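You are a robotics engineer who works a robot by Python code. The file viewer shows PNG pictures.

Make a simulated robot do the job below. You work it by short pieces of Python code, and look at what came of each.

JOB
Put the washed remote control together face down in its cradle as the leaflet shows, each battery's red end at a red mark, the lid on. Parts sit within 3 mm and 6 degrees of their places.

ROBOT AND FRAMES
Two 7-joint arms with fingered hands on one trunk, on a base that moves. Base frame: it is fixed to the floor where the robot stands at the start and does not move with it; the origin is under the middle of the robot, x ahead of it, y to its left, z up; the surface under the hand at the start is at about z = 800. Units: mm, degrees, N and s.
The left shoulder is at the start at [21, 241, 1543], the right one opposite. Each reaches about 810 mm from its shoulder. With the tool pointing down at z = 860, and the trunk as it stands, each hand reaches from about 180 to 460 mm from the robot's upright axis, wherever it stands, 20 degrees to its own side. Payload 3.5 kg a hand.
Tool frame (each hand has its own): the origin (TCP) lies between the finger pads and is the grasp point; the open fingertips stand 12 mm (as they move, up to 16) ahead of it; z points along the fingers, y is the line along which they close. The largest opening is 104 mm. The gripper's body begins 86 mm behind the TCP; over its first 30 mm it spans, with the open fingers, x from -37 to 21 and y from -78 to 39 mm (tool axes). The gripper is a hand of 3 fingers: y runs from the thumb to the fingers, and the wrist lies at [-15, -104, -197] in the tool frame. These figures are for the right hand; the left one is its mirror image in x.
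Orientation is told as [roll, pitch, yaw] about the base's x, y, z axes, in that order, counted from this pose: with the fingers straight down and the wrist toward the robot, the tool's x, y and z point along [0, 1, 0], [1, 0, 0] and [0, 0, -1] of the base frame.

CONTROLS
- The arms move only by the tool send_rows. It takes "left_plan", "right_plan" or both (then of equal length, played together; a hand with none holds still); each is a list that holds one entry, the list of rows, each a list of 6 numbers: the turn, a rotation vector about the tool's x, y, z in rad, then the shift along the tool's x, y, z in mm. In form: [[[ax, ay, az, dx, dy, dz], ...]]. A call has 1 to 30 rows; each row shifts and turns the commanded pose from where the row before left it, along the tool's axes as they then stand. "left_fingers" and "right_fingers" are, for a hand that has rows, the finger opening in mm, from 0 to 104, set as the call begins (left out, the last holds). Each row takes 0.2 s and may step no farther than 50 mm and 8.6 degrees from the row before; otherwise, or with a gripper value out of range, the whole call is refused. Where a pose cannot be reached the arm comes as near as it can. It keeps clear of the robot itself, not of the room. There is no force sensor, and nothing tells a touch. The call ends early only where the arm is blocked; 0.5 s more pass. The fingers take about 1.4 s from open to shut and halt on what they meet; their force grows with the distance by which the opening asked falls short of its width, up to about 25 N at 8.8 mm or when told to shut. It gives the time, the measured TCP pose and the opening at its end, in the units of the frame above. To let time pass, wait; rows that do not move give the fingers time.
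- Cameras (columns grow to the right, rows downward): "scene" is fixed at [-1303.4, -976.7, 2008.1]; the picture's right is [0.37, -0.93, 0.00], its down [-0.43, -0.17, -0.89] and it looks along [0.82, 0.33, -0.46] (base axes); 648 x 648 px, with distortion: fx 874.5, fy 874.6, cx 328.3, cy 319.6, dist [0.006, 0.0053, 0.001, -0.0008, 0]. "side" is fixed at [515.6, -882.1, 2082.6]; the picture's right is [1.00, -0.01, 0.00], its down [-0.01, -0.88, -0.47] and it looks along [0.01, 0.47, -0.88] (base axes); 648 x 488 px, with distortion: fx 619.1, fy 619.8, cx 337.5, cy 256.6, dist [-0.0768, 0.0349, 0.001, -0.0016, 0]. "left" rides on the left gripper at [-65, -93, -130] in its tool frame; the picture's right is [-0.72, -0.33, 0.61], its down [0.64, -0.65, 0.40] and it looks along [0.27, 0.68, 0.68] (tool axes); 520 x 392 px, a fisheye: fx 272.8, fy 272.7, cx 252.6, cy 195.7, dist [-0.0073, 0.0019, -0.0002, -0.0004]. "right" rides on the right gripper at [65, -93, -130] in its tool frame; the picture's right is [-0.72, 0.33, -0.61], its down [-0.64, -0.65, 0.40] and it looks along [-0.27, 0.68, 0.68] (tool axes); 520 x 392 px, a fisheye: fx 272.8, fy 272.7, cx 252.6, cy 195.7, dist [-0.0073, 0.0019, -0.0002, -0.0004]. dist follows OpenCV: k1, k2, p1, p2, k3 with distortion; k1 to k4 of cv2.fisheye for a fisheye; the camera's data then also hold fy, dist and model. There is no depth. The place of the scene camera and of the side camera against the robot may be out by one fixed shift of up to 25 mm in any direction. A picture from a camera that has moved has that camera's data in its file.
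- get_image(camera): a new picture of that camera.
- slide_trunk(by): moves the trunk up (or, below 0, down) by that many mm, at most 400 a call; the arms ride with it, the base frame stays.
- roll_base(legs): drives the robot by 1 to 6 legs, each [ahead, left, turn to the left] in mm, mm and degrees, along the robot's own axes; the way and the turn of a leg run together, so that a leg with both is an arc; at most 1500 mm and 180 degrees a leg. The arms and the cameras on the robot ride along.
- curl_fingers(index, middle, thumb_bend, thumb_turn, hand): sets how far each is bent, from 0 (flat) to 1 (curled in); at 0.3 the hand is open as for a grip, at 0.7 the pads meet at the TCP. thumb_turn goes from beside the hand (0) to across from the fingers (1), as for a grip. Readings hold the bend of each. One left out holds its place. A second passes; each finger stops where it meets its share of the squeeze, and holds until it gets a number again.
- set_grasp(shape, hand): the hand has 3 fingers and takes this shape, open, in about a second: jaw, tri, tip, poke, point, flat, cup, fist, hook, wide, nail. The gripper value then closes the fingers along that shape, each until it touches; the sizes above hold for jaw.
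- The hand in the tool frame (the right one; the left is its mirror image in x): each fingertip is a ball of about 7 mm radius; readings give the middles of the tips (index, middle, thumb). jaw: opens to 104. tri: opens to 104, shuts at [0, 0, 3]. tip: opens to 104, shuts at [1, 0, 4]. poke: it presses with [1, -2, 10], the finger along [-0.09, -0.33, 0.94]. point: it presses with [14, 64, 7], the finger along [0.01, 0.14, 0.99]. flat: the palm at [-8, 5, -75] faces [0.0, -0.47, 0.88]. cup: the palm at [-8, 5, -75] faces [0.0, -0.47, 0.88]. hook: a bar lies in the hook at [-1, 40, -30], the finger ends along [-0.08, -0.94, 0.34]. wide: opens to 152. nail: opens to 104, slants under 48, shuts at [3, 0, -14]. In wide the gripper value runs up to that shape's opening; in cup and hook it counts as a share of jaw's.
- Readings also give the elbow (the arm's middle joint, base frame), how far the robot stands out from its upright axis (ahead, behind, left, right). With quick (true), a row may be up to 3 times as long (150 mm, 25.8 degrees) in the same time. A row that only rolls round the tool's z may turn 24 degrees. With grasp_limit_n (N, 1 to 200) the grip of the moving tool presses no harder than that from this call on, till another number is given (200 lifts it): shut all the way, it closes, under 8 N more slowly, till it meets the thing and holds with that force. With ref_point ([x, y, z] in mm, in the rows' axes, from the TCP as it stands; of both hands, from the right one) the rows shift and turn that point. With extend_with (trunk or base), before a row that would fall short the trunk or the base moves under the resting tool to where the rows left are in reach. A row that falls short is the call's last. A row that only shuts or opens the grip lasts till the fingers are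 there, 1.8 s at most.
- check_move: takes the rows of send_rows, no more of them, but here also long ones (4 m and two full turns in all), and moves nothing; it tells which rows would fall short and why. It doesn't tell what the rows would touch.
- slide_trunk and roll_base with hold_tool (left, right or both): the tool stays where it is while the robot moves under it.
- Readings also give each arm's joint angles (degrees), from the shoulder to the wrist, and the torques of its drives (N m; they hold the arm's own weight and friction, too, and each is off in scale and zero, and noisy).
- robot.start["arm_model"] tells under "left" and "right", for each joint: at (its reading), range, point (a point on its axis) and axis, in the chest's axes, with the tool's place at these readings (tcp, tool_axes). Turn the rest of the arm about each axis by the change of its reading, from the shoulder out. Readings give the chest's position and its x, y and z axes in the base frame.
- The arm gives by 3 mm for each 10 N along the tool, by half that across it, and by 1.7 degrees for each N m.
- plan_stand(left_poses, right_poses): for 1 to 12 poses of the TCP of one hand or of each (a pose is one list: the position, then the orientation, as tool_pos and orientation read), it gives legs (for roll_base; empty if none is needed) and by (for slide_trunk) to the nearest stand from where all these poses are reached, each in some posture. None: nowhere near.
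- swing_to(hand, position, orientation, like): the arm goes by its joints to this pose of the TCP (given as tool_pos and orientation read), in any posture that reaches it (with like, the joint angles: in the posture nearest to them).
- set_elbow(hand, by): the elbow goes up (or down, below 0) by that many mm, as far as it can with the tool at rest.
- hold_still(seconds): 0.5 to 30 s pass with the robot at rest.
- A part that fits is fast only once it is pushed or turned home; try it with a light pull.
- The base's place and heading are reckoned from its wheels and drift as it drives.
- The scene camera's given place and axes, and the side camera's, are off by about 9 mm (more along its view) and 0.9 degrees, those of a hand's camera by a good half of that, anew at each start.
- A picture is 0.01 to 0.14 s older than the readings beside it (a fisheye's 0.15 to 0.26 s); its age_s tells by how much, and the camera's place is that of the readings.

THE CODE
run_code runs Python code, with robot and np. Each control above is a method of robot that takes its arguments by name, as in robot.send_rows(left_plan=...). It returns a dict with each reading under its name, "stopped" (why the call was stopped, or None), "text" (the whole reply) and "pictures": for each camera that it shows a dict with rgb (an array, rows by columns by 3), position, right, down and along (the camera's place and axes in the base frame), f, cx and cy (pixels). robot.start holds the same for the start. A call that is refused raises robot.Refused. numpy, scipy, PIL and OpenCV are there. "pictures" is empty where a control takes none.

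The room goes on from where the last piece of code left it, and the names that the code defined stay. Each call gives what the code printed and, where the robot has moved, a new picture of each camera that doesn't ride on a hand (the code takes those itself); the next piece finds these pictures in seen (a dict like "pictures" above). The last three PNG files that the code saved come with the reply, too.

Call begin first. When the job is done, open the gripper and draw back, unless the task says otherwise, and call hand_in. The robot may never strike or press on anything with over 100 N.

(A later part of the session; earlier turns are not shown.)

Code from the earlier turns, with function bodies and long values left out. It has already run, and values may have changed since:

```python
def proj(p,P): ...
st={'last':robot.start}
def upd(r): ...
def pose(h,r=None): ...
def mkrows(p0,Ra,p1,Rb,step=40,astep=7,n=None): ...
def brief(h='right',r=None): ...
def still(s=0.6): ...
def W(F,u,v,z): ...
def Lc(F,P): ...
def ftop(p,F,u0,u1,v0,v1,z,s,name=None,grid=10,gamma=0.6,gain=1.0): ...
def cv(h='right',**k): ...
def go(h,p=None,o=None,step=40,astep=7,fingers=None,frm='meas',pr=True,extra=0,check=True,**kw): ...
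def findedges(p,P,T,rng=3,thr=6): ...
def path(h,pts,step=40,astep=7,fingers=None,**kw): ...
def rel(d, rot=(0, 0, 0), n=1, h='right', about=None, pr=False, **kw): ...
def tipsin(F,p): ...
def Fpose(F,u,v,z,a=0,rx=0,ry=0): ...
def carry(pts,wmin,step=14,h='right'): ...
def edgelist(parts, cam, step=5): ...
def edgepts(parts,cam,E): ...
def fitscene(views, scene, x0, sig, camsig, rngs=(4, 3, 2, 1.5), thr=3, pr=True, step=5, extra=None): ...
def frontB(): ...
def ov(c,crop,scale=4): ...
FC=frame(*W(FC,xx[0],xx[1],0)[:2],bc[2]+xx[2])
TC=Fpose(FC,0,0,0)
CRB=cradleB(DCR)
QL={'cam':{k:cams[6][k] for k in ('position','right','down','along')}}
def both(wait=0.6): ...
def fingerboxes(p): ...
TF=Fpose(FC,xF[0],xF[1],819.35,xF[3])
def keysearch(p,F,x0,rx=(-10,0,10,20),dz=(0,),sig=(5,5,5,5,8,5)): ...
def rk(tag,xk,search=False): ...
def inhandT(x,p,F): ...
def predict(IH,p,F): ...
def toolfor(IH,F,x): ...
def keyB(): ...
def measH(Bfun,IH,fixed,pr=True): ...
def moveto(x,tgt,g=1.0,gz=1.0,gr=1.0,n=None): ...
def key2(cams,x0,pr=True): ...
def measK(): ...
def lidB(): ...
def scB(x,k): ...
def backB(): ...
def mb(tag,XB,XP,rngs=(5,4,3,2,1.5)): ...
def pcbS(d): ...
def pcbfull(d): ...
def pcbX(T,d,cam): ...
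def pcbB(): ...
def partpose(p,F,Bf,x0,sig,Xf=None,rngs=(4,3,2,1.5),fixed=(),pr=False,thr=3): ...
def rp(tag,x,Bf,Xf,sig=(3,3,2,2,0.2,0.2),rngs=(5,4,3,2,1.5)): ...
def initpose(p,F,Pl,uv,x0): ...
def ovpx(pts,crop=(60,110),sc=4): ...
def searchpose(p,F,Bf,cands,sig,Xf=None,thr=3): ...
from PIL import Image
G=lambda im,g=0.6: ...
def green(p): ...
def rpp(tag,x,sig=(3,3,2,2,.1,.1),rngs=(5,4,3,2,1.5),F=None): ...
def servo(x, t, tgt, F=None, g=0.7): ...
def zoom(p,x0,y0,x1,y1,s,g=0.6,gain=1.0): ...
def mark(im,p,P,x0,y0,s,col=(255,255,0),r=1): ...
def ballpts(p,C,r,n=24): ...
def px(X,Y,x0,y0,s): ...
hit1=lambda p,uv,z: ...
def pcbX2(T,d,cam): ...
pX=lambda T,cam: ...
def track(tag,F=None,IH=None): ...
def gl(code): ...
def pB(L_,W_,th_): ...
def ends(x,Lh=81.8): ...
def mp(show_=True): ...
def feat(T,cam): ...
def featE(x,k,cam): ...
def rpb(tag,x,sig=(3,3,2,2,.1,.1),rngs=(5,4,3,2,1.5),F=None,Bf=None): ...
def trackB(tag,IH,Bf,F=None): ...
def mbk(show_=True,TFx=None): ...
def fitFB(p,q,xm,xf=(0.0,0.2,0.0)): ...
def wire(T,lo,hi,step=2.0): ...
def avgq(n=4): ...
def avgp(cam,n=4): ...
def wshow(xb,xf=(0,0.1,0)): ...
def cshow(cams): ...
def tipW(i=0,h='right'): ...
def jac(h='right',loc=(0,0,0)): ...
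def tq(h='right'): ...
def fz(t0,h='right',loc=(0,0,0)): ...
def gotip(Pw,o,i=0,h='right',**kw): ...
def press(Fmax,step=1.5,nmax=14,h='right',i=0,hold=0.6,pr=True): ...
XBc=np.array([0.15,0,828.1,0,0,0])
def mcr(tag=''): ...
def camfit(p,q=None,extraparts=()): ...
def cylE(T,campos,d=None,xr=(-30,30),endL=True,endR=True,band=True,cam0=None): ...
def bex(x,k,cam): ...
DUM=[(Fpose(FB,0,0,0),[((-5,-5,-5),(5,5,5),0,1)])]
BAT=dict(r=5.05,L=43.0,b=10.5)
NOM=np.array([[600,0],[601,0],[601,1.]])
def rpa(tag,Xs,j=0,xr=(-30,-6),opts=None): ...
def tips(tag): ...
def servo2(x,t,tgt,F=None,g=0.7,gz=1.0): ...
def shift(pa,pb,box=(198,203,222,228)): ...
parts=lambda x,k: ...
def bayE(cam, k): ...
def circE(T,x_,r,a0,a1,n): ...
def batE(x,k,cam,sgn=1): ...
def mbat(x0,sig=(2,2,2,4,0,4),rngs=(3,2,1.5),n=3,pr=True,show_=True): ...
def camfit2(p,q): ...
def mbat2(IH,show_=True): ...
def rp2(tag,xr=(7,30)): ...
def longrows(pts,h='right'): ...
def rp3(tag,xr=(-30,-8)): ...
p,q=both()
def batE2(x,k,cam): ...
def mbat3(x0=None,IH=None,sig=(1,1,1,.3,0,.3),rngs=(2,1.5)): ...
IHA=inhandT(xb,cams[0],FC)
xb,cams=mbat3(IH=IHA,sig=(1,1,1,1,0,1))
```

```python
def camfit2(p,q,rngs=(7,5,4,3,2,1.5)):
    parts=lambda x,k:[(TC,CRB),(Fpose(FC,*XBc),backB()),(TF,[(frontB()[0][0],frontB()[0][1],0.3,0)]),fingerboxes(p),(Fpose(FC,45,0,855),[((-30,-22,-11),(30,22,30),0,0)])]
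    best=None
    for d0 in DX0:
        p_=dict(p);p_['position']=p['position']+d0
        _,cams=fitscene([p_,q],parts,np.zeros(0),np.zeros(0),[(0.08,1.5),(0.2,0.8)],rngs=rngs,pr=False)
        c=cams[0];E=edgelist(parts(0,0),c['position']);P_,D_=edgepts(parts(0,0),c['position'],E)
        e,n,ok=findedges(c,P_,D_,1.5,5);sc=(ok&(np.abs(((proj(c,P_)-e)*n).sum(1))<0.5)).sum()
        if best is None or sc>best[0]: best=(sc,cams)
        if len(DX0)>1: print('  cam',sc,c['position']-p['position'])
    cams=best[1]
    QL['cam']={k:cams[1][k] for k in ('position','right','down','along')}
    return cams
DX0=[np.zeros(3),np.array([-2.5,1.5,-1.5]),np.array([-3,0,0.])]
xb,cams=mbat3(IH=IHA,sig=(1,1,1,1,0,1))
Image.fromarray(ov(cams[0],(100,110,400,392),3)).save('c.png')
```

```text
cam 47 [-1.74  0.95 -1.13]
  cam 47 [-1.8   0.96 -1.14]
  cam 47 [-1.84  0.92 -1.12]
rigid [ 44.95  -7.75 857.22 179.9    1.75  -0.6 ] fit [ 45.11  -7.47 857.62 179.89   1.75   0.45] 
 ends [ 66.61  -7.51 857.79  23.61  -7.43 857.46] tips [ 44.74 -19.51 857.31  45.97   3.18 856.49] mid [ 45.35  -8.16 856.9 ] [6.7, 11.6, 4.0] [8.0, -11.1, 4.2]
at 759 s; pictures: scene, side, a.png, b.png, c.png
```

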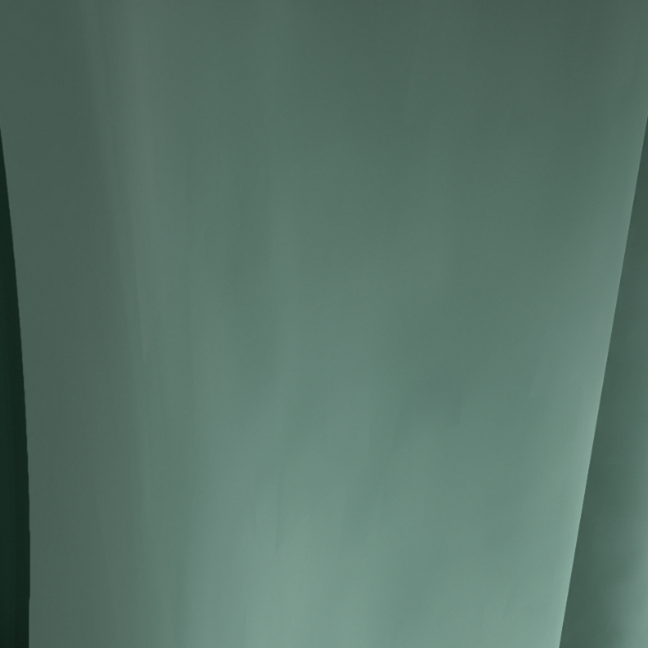

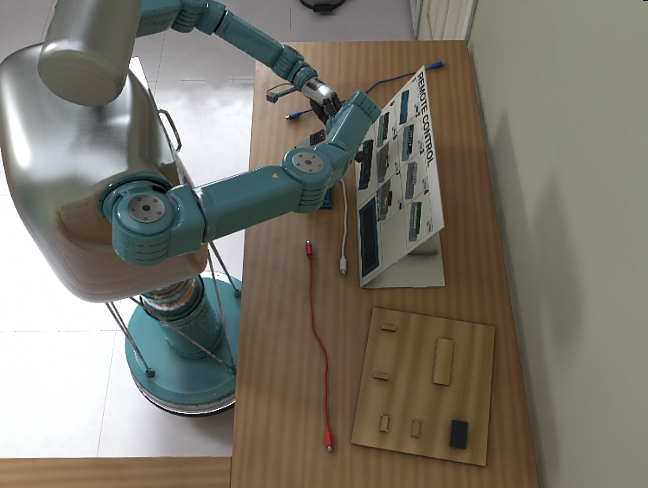

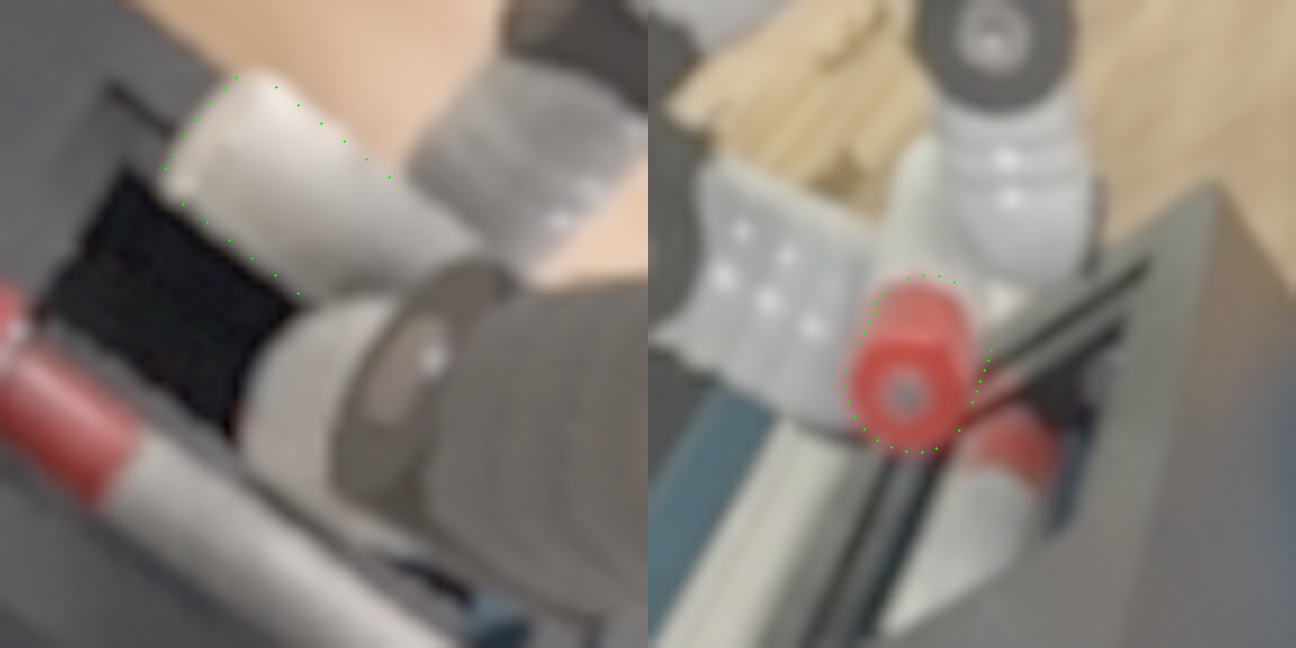

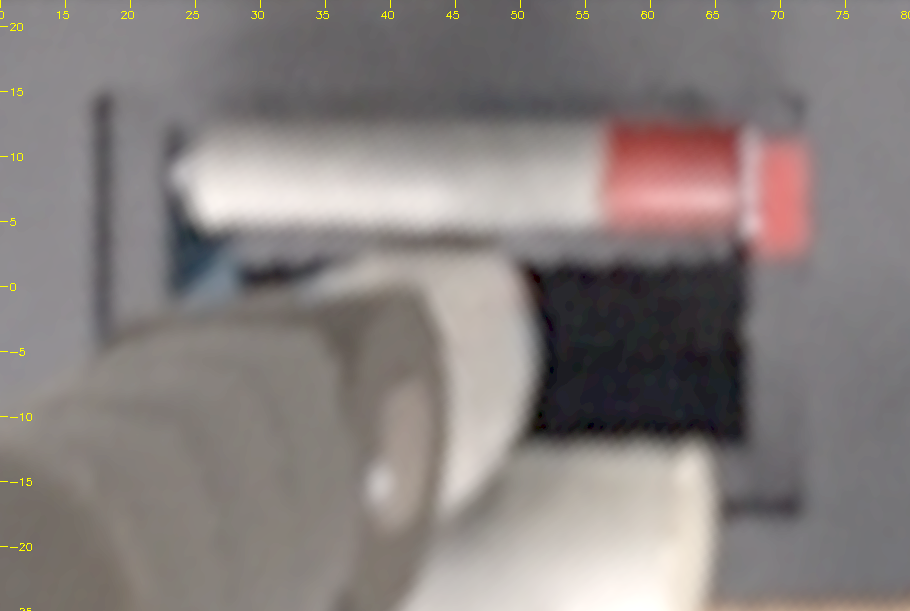

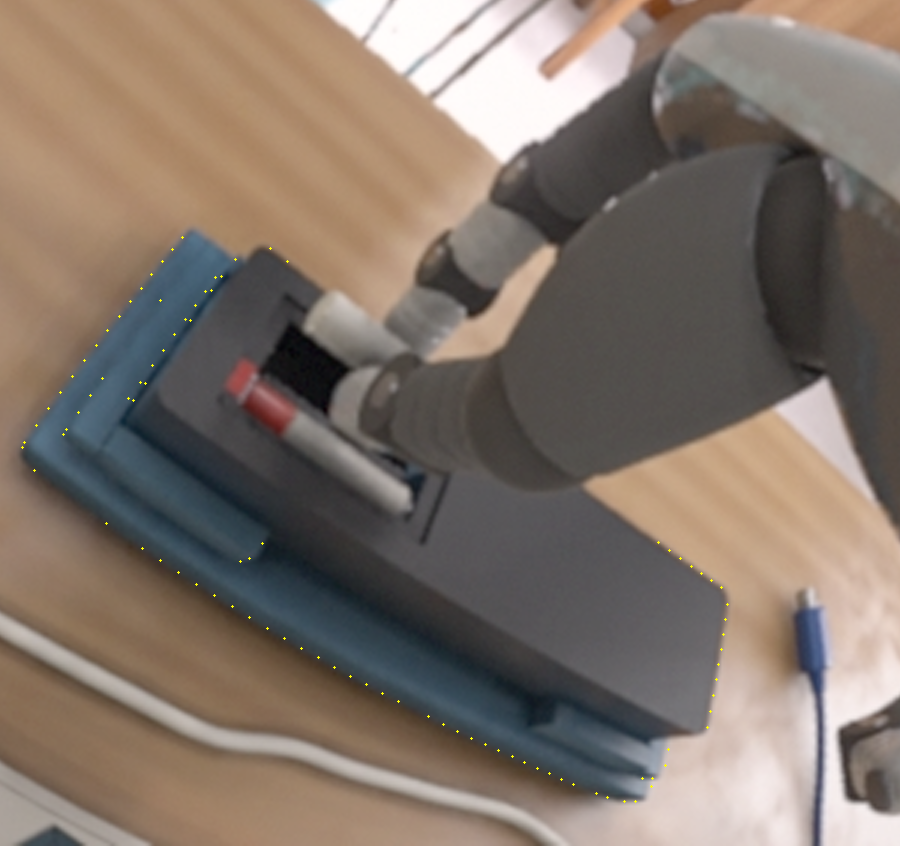

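```python
DX0=[np.array([-2.0,1.0,-1.2])]
rel(FC[1]*0.1+FC[2]*0.55+np.array([0,0,-3.7]),n=3)
xb,cams=mbat3(IH=IHA,sig=(1,1,1,.5,0,.5))
```

```text
rigid [ 44.88  -6.86 853.37 179.9    1.78  -0.56] fit [ 45.05  -6.82 853.72 179.69   1.78  -0.25] 
 ends [ 66.55  -6.93 853.63  23.55  -6.71 853.81] tips [ 44.66 -18.61 853.47  45.89   4.08 852.63] mid [ 45.28  -7.27 853.05] [6.7, 11.6, 4.0] [8.0, -11.1, 4.2]
at 760 s; pictures: scene, side, a.png, b.png
```

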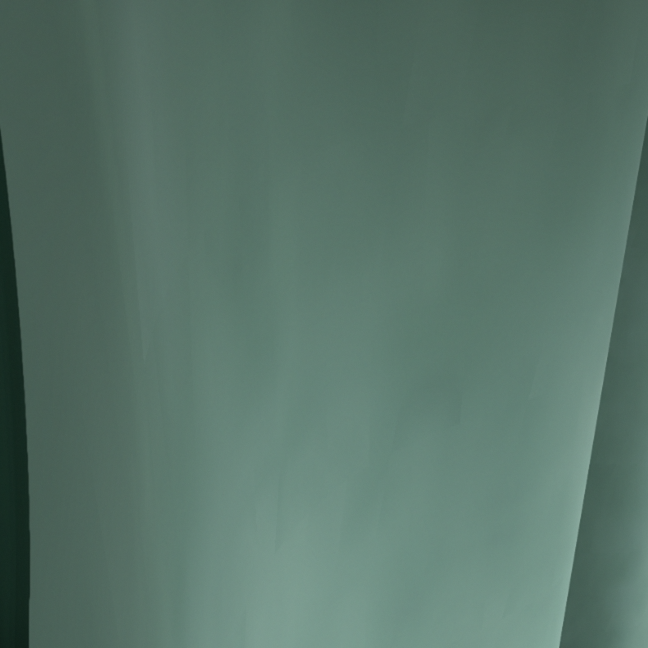

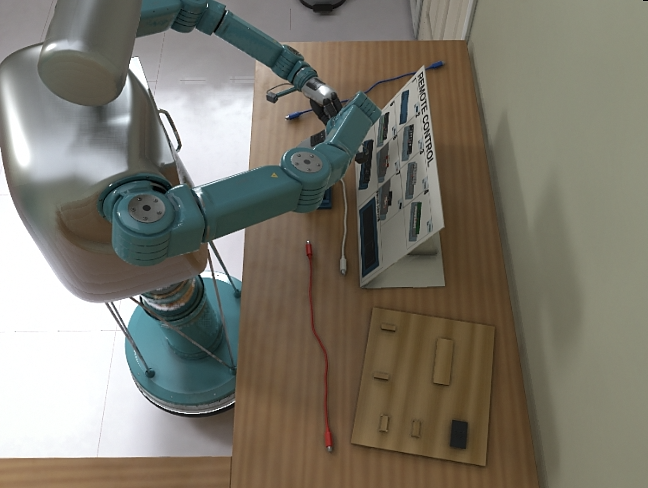

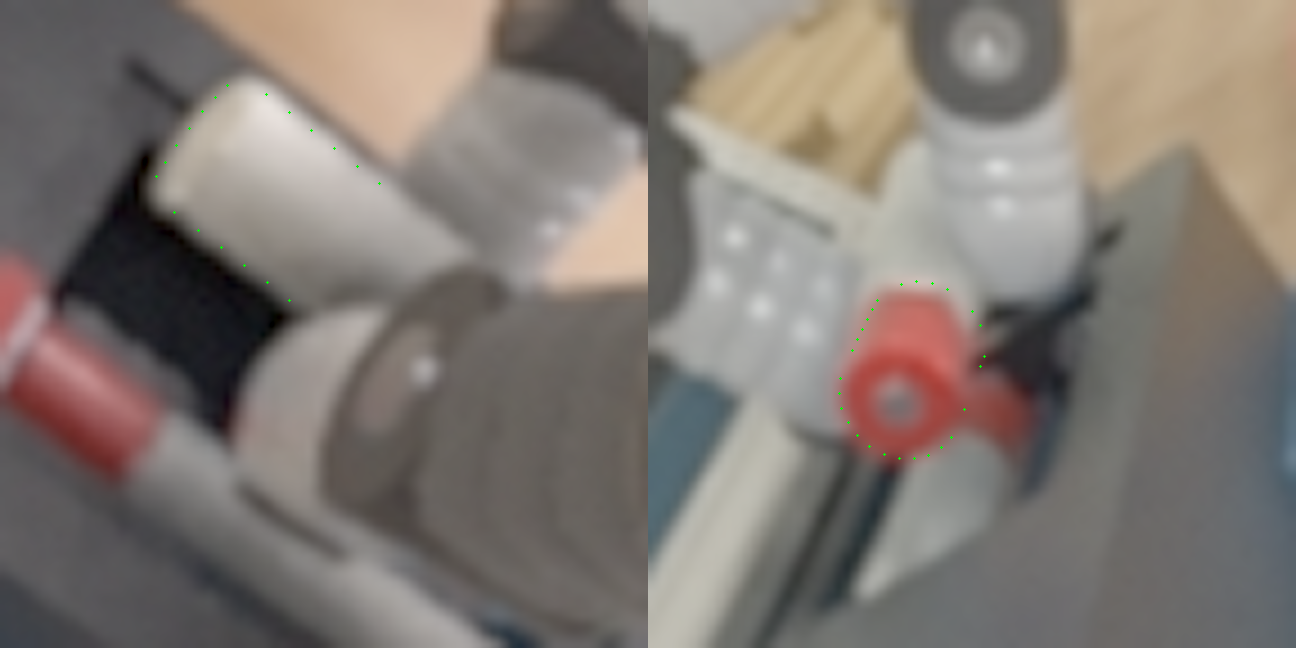

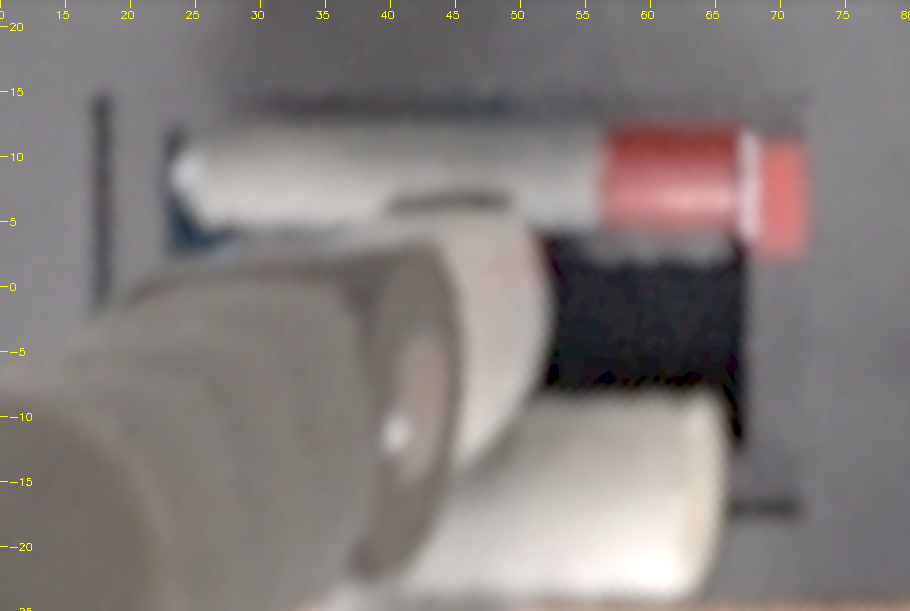

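```python
upd(robot.curl_fingers(index=0.63,thumb_bend=0.635,hand='right'))
p,q=both();cams=camfit2(p,q)
def bayshow(cams,name='a.png'):
    ims=[]
    for c_ in cams:
        uv=proj(c_,W(FC,45,0,846)[None])[0].astype(int);box=(uv[0]-45,uv[1]-45,uv[0]+45,uv[1]+45)
        ims.append(zoom(c_,*box,7,0.55,1.2))
    Image.fromarray(np.hstack(ims)).save(name)
bayshow(cams)
```

```text
at 762 s; pictures: scene, side, a.png
```

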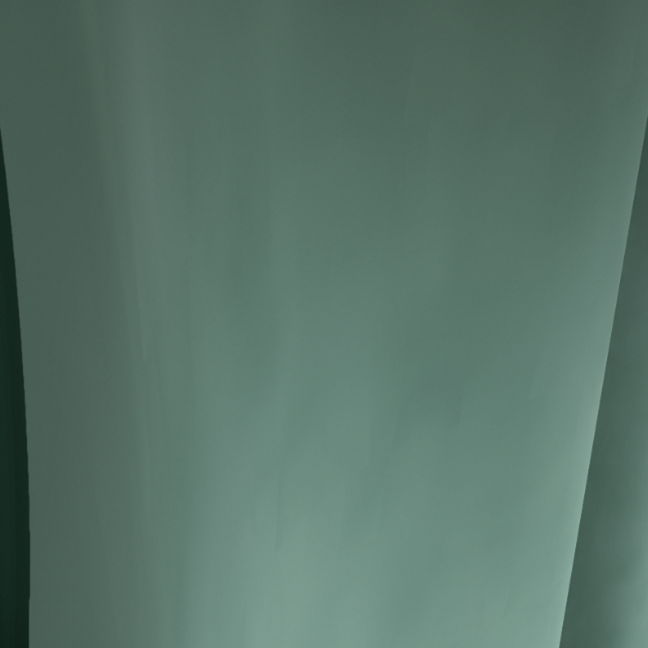

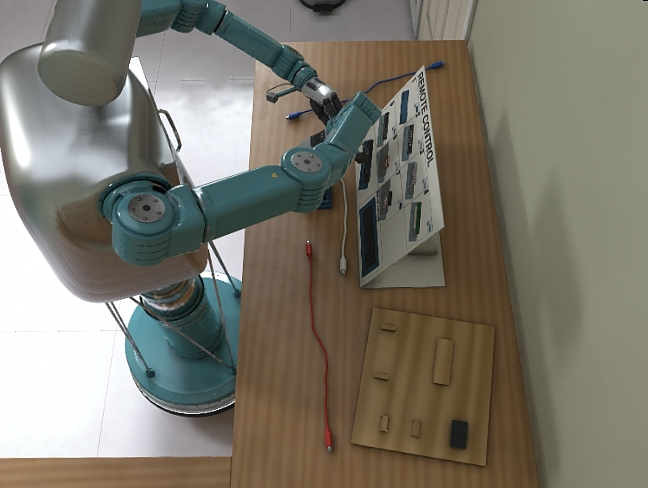

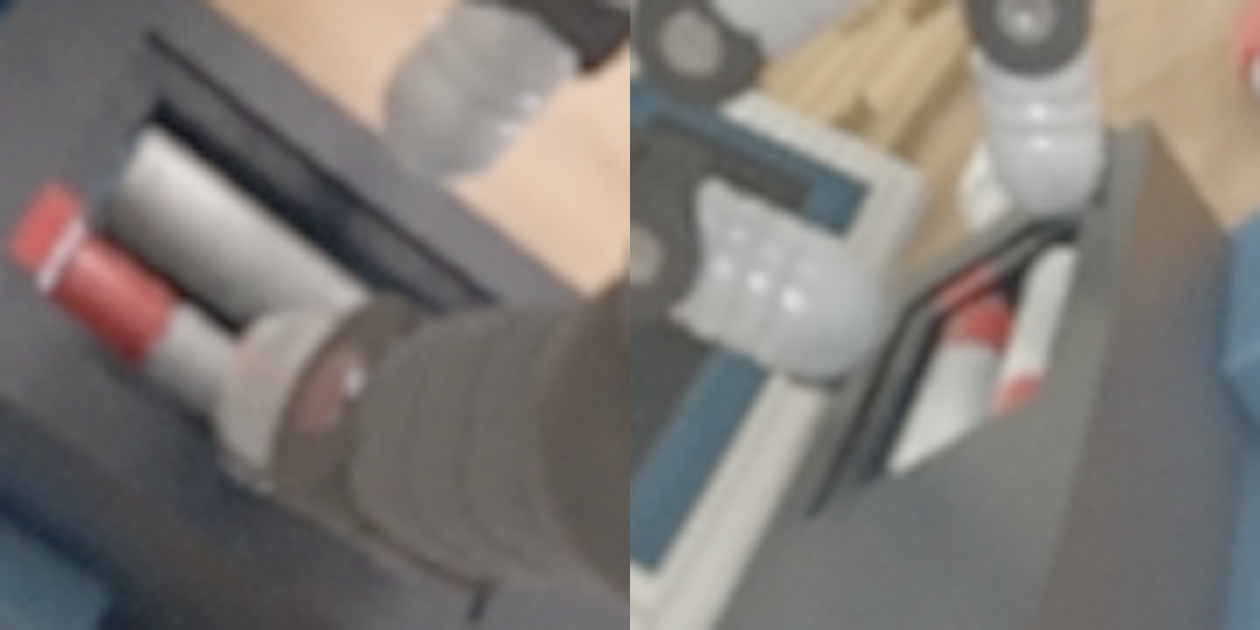

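```python
rel([0,0,25],n=3)
path('right',[([465,-190,885],[0,0,180])],step=20)
for k in range(2):
    rows=[[0,0,np.radians(7.5),0,0,0]]*12
    assert 'every row is in reach' in robot.check_move(right_plan=[rows])['text']
    r=upd(robot.send_rows(right_plan=[rows]));brief();print(st['last']['right_joint angles'])
    assert not r['stopped']
upd(robot.set_grasp(shape='poke',hand='right'));still(1.0);tips('poke')
go('right',W(FC,112,15,868),[0,14,0],step=15,astep=5)
DX0=[np.zeros(3)]
p,q=both();cams=camfit2(p,q);print(Lc(FC,cams[0]['position']))
pa=avgp(cams[0],4);qa=avgq(4)
ftop(pa,FC,10,80,-22,25,841,13,'a.png',gamma=0.6,gain=1.4,grid=5)
uv=proj(qa,W(FC,42,0,846)[None])[0].astype(int);Image.fromarray(zoom(qa,uv[0]-40,uv[1]-40,uv[0]+40,uv[1]+40,10,0.55,1.2)).save('b.png')
```

```text
right t 765.3 pos [462.8, -188.3, 888.9] ori [0.1, -0.3, -179.7] w 19.9 stopped None
right t 768.1 pos [463.7, -188.5, 886.9] ori [0.2, 0.2, 90.1] w 19.9 stopped None
[73.0, 64.7, -97.9, 125.1, 68.8, -36.4, -5.9]
right t 770.8 pos [463.9, -188.2, 887.1] ori [-0.4, 0.2, 0.1] w 19.9 stopped None
[48.2, 42.6, -80.3, 136.4, 12.9, -108.0, 101.1]
poke [0.71, 0.93, 1.0, 1.0] [[1.8, 1.3, 2.8], [-8.7, -3.5, -46.7], [6.2, -2.6, -41.9]] 0.0
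right t 775.7 pos [476.8, -64.1, 868.5] ori [0.3, 13.7, 0.0] w 0.0 stopped None
[  53.47  -49.07 1014.52]
at 776 s; pictures: scene, side, a.png, b.png
```

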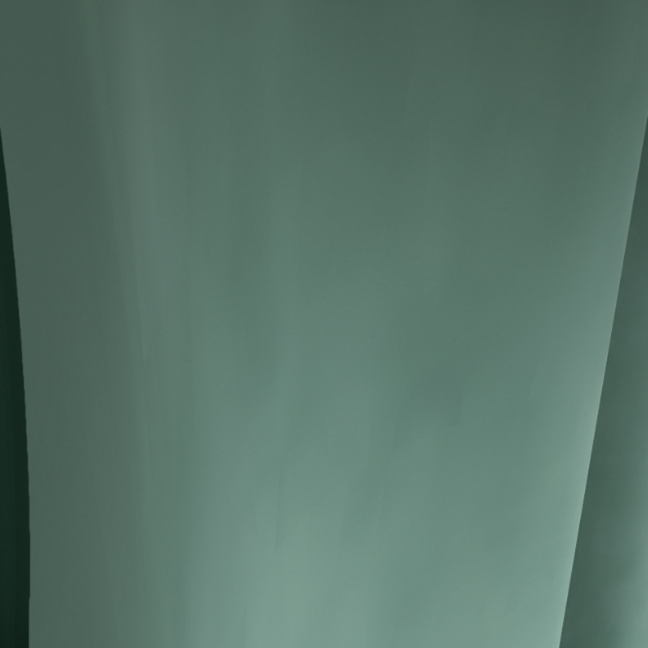

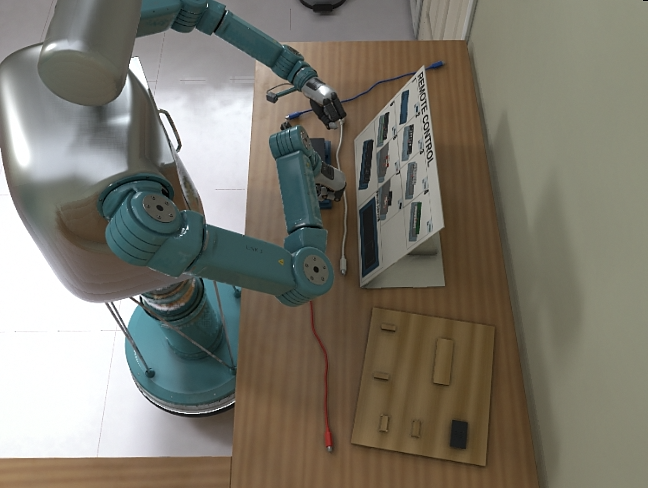

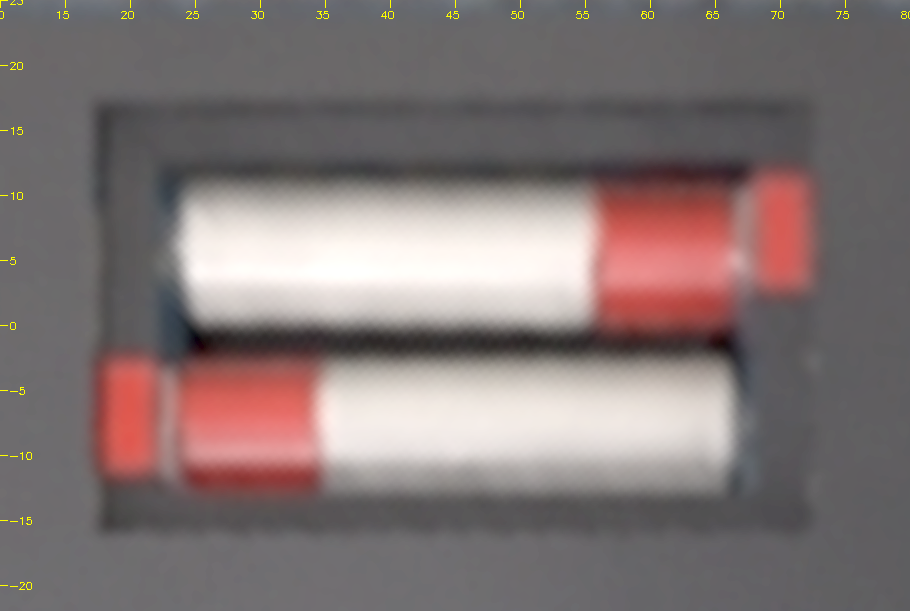

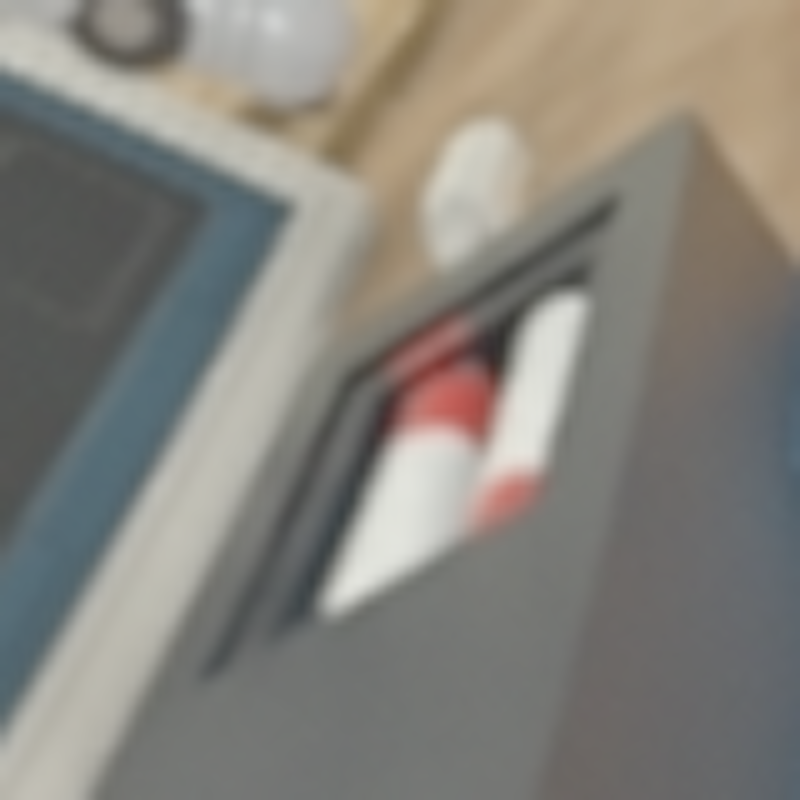

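```python
go('right',W(FC,140,0,885),[0,0,0],step=15,astep=5)
go('right',None,[0,-10,45],astep=7);go('right',None,[0,-20,90],astep=7)
print(st['last']['right_joint angles'])
gotip(W(FC,45.2,6.3,862),[0,-20,90],step=12)
print(st['last']['right_joint angles'])
def tipfix(tag=''):
    p,q=both();cams=camfit2(p,q);t=tipsin(FC,cams[0])[0];print(tag,'tip cam',t,'read',Lc(FC,tipW()),st['last']['right_fingertips'][0])
    ims=[]
    for c_ in cams:
        uv=proj(c_,W(FC,45,0,848)[None])[0].astype(int);box=(uv[0]-45,uv[1]-45,uv[0]+45,uv[1]+45)
        im=zoom(c_,*box,7,0.55,1.2);mark(im,c_,ballpts(c_,W(FC,*t),7),box[0],box[1],7,(0,255,0));ims.append(im)
    Image.fromarray(np.hstack(ims)).save('a.png');return t,cams
t,cams=tipfix()
Image.fromarray(ov(cams[0],(60,60,400,392),3)).save('b.png')
```

```text
right t 777.4 pos [463.9, -91.7, 885.0] ori [0.2, -0.2, -0.1] w 0.0 stopped None
right t 779.2 pos [462.3, -93.3, 884.4] ori [0.2, -9.6, 45.1] w 0.0 stopped None
right t 781.2 pos [463.0, -92.3, 885.9] ori [-0.2, -19.8, 90.2] w 0.0 stopped None
[81.7, 52.4, -116.5, 116.9, 21.5, -6.8, 43.6]
right t 783.3 pos [470.3, -0.5, 864.8] ori [0.2, -20.0, 89.8] w 0.0 stopped None
[76.1, 35.1, -110.0, 103.1, 23.5, -10.6, 45.8]
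 tip cam [ 41.81   6.63 861.14] read [ 45.83   6.45 862.52] [1.8, 1.3, 2.8]
at 784 s; pictures: scene, side, a.png, b.png
```

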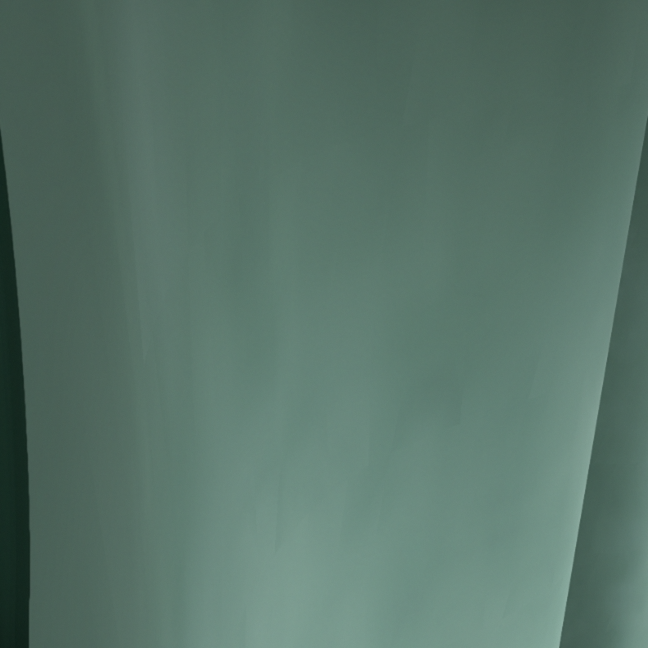

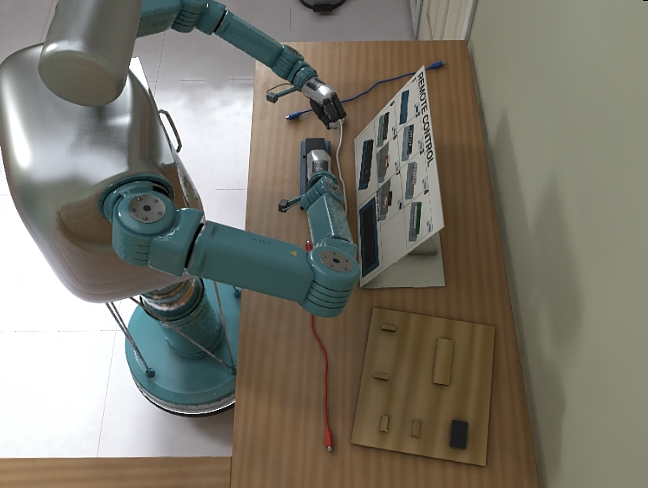

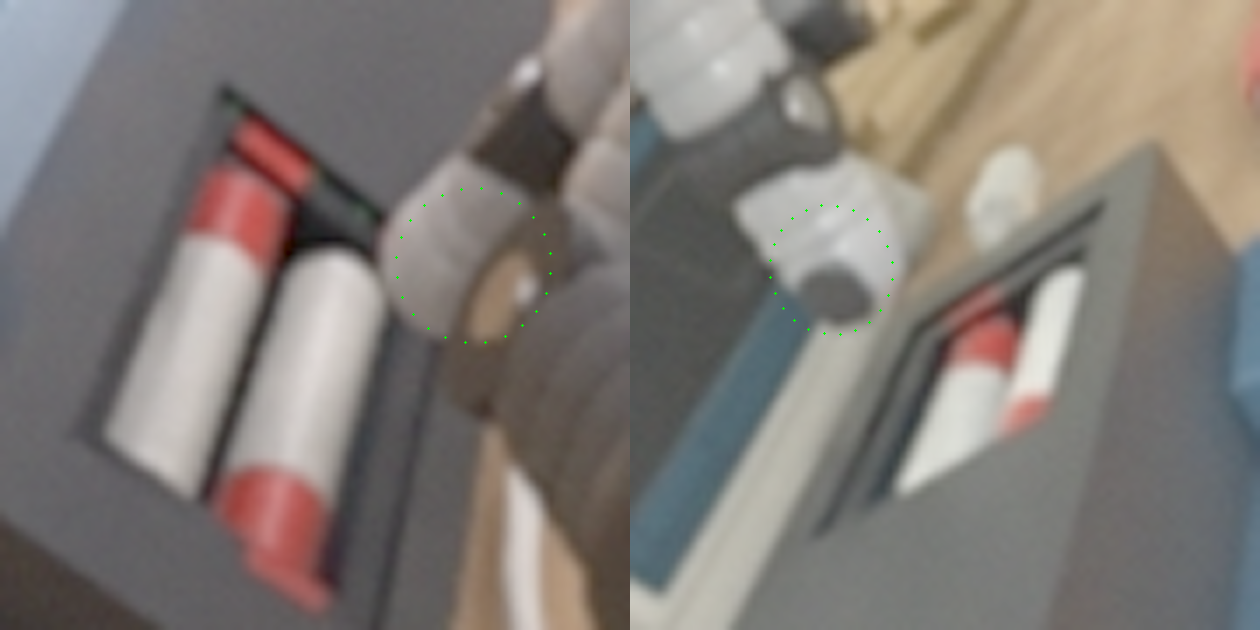

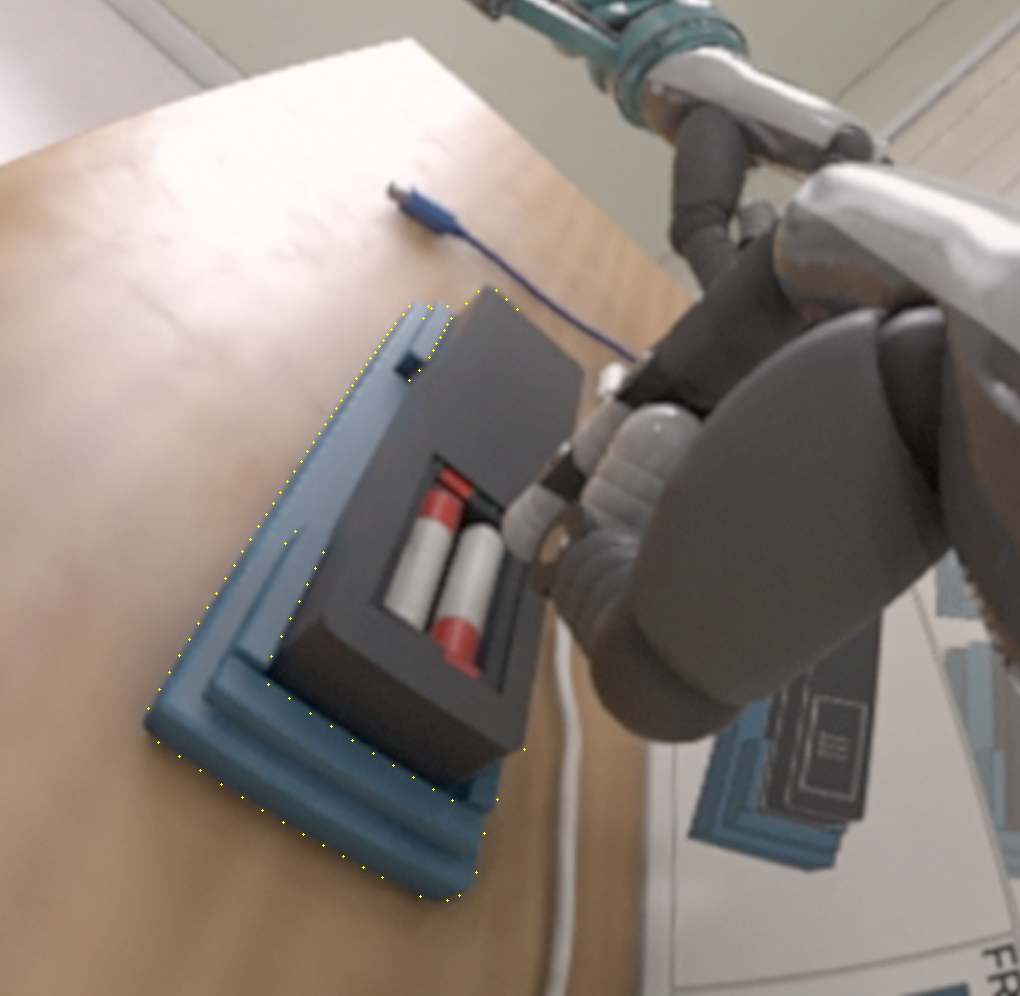

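```python
import inspect
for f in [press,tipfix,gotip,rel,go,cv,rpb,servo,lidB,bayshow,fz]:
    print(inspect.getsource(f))
print(brief(st['last']) if callable(brief) else '')
```

```text
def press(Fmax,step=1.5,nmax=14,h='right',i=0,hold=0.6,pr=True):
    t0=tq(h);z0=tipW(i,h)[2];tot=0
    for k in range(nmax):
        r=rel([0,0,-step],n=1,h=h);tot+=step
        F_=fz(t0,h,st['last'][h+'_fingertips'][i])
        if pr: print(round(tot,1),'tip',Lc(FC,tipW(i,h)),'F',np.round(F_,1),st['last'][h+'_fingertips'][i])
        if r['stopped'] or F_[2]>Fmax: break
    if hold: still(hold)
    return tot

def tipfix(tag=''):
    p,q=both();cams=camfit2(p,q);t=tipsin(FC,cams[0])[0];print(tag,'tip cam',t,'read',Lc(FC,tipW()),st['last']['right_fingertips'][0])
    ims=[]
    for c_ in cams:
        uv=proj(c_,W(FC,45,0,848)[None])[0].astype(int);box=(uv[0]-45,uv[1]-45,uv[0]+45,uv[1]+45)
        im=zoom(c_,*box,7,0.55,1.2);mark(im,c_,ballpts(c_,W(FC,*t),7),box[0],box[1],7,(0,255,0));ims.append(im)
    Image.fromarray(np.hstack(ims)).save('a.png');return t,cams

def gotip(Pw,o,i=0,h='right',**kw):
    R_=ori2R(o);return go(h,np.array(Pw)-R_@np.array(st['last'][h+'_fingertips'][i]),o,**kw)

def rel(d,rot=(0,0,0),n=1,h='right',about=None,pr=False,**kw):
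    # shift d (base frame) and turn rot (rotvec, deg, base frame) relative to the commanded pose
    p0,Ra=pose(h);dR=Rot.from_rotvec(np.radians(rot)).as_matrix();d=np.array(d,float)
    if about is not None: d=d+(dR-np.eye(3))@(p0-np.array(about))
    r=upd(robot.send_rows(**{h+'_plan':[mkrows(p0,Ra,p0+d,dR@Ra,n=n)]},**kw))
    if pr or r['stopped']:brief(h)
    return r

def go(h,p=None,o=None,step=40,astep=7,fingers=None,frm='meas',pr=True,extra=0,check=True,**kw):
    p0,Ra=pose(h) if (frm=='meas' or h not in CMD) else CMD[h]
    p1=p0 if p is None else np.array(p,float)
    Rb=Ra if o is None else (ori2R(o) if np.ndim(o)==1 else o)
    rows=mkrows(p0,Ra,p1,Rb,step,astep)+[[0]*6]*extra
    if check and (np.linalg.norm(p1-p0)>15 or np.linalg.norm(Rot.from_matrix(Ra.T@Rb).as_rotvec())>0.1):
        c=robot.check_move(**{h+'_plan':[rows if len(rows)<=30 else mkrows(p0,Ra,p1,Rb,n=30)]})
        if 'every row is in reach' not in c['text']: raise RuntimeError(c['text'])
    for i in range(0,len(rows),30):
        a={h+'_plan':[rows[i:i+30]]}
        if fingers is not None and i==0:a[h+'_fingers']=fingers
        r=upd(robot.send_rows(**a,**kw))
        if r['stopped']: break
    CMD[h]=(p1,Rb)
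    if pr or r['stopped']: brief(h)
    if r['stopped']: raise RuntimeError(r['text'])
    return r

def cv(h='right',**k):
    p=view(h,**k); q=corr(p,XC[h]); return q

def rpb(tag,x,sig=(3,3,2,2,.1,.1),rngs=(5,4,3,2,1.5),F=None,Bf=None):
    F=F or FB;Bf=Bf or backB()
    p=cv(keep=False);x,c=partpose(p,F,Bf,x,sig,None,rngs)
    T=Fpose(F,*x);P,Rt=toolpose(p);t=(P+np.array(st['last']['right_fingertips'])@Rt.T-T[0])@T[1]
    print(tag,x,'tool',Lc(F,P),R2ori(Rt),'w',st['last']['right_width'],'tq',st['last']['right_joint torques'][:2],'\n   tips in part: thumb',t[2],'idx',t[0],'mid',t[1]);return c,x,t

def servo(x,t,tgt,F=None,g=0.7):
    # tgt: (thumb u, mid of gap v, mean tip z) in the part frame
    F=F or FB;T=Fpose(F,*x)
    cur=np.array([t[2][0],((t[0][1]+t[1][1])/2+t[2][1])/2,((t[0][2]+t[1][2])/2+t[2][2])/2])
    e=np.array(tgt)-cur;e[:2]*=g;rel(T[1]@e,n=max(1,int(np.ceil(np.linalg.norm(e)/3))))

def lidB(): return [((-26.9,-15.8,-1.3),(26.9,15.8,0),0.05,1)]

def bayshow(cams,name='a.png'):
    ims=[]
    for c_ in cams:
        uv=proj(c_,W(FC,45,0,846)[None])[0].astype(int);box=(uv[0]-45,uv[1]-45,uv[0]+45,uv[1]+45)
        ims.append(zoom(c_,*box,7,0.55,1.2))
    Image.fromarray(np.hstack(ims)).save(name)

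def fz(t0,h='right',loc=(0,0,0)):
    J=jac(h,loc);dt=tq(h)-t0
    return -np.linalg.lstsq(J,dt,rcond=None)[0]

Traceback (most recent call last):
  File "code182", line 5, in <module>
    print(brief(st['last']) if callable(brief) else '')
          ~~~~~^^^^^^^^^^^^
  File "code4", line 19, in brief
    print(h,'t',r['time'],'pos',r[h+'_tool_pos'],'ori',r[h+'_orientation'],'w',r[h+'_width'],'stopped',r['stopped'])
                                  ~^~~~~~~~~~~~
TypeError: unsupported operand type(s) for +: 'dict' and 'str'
at 784 s; pictures: none, as the robot has not moved
```

```python
brief('right')
rel(FC[1]@np.array([3,0,0])+np.array([0,0,-7]),n=3)
still(0.6)
t,cams=tipfix('a')
print(st['last']['right_joints'] if 'right_joints' in st['last'] else [k for k in st['last'].keys()])
```

```text
right t 783.9 pos [470.3, -0.4, 864.7] ori [0.2, -20.0, 89.8] w 0.0 stopped None
a tip cam [ 41.68   7.1  854.54] read [ 45.82   5.66 855.62] [1.8, 1.3, 2.8]
['stopped', 'text', 'time', 'left_tool_pos', 'left_orientation', 'left_width', 'left_shape', 'left_bend', 'left_fingertips', 'left_joint angles', 'left_joint torques', 'left_elbow', 'right_tool_pos', 'right_orientation', 'right_width', 'right_shape', 'right_bend', 'right_fingertips', 'right_joint angles', 'right_joint torques', 'right_elbow', 'trunk travel left (down, up)', 'robot x, y, heading', 'stands out', 'chest position', 'chest axes', 'pictures']
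at 786 s; pictures: scene, side, a.png
```

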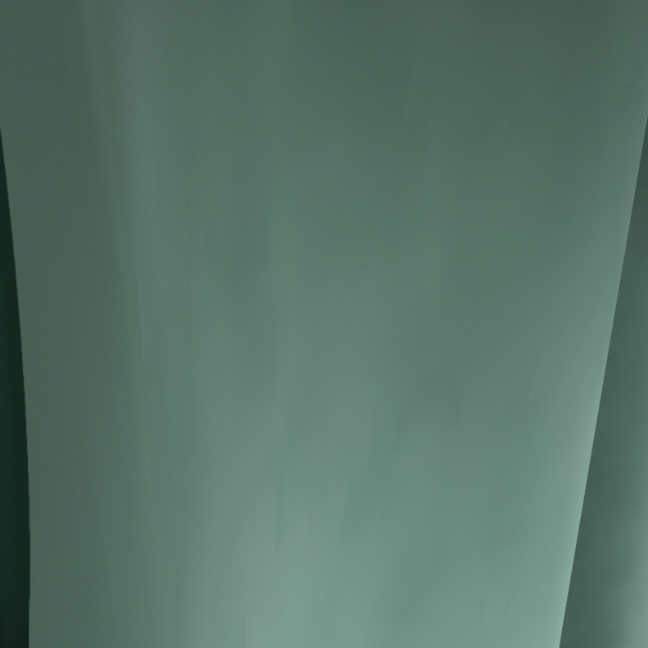

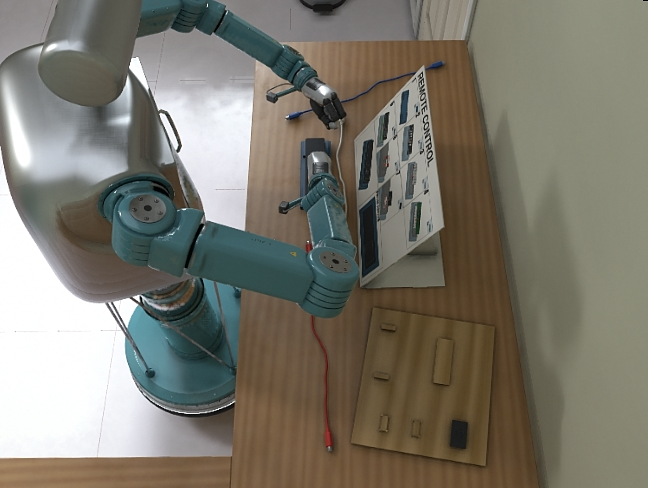

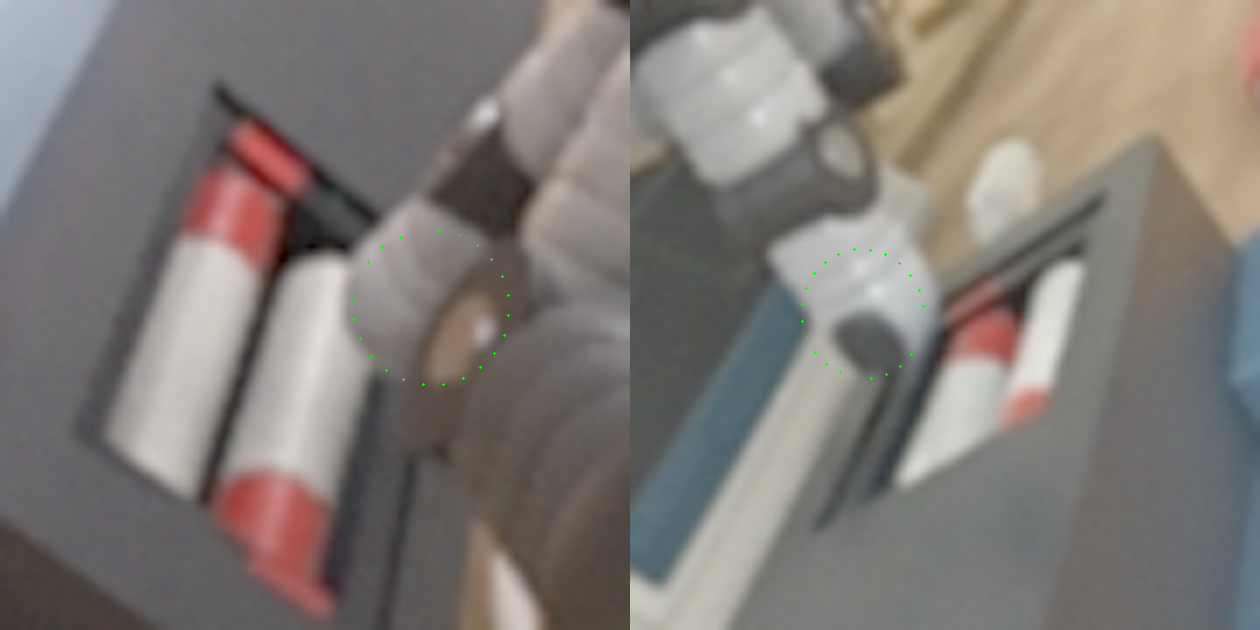

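```python
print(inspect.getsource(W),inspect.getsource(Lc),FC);brief('right');print(st['last']['right_joint angles'])
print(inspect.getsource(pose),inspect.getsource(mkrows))
```

```text
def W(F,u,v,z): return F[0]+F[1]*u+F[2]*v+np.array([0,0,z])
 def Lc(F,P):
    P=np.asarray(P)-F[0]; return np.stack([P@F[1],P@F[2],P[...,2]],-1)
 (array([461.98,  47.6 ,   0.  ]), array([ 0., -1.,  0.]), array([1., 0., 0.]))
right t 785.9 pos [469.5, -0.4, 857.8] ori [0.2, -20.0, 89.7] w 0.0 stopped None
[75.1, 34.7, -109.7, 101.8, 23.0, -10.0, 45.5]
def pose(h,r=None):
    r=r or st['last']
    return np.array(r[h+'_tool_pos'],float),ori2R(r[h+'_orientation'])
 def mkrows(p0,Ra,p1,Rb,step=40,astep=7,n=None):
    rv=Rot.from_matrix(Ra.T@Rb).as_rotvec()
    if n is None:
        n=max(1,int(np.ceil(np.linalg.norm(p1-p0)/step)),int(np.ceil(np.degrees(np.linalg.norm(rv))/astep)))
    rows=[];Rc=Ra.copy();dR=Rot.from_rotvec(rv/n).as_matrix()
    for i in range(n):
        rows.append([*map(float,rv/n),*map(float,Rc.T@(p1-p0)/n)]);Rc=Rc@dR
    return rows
at 786 s; pictures: none, as the robot has not moved
```

```python
rel(3.2*FC[1]-0.5*FC[2]+np.array([0,0,-2.0]),n=2);still(0.6)
t,cams=tipfix('a')
tot=press(15,nmax=12)
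t,cams=tipfix('pressed')
```

```text
a tip cam [ 44.5    6.58 852.48] read [ 47.52   6.56 852.82] [1.8, 1.3, 2.8]
1.5 tip [ 48.53   6.96 851.11] F [-0.1 -1.5  1.2] [1.8, 1.3, 2.8]
3.0 tip [ 48.33   6.26 849.71] F [-0.2 -2.1  1.8] [1.8, 1.3, 2.8]
4.5 tip [ 48.63   5.56 847.81] F [-0.5 -2.4  2. ] [1.8, 1.3, 2.8]
6.0 tip [ 48.13   4.96 845.51] F [-0.2 -1.9  1.6] [1.8, 1.3, 2.8]
7.5 tip [ 47.73   7.66 847.12] F [ 0.5  2.3 -0. ] [1.8, 1.3, 2.8]
9.0 tip [ 48.78   7.05 846.4 ] F [-0.1  0.2  3.3] [2.0, 0.1, 2.7]
10.5 tip [ 48.79   7.05 846.3 ] F [-0.3  2.2  4.1] [2.0, 0.1, 2.7]
12.0 tip [ 49.37   4.55 845.1 ] F [-0.4  1.8  6.2] [2.0, 0.1, 2.7]
13.5 tip [ 49.27   4.45 844.91] F [-0.   2.3  6.7] [2.0, 0.1, 2.7]
15.0 tip [ 49.61   6.05 844.08] F [-0.4 -0.   9.7] [1.7, -0.6, 3.0]
16.5 tip [ 50.31   5.95 844.73] F [ 0.2 -0.5 11.5] [1.9, -1.4, 2.0]
18.0 tip [ 50.13   4.36 845.7 ] F [-0.   0.6 13.1] [2.9, -1.7, 1.6]
pressed tip cam [ 45.64   6.44 844.8 ] read [ 50.15   5.05 845.25] [2.0, -1.4, 2.2]
at 794 s; pictures: scene, side, a.png
```

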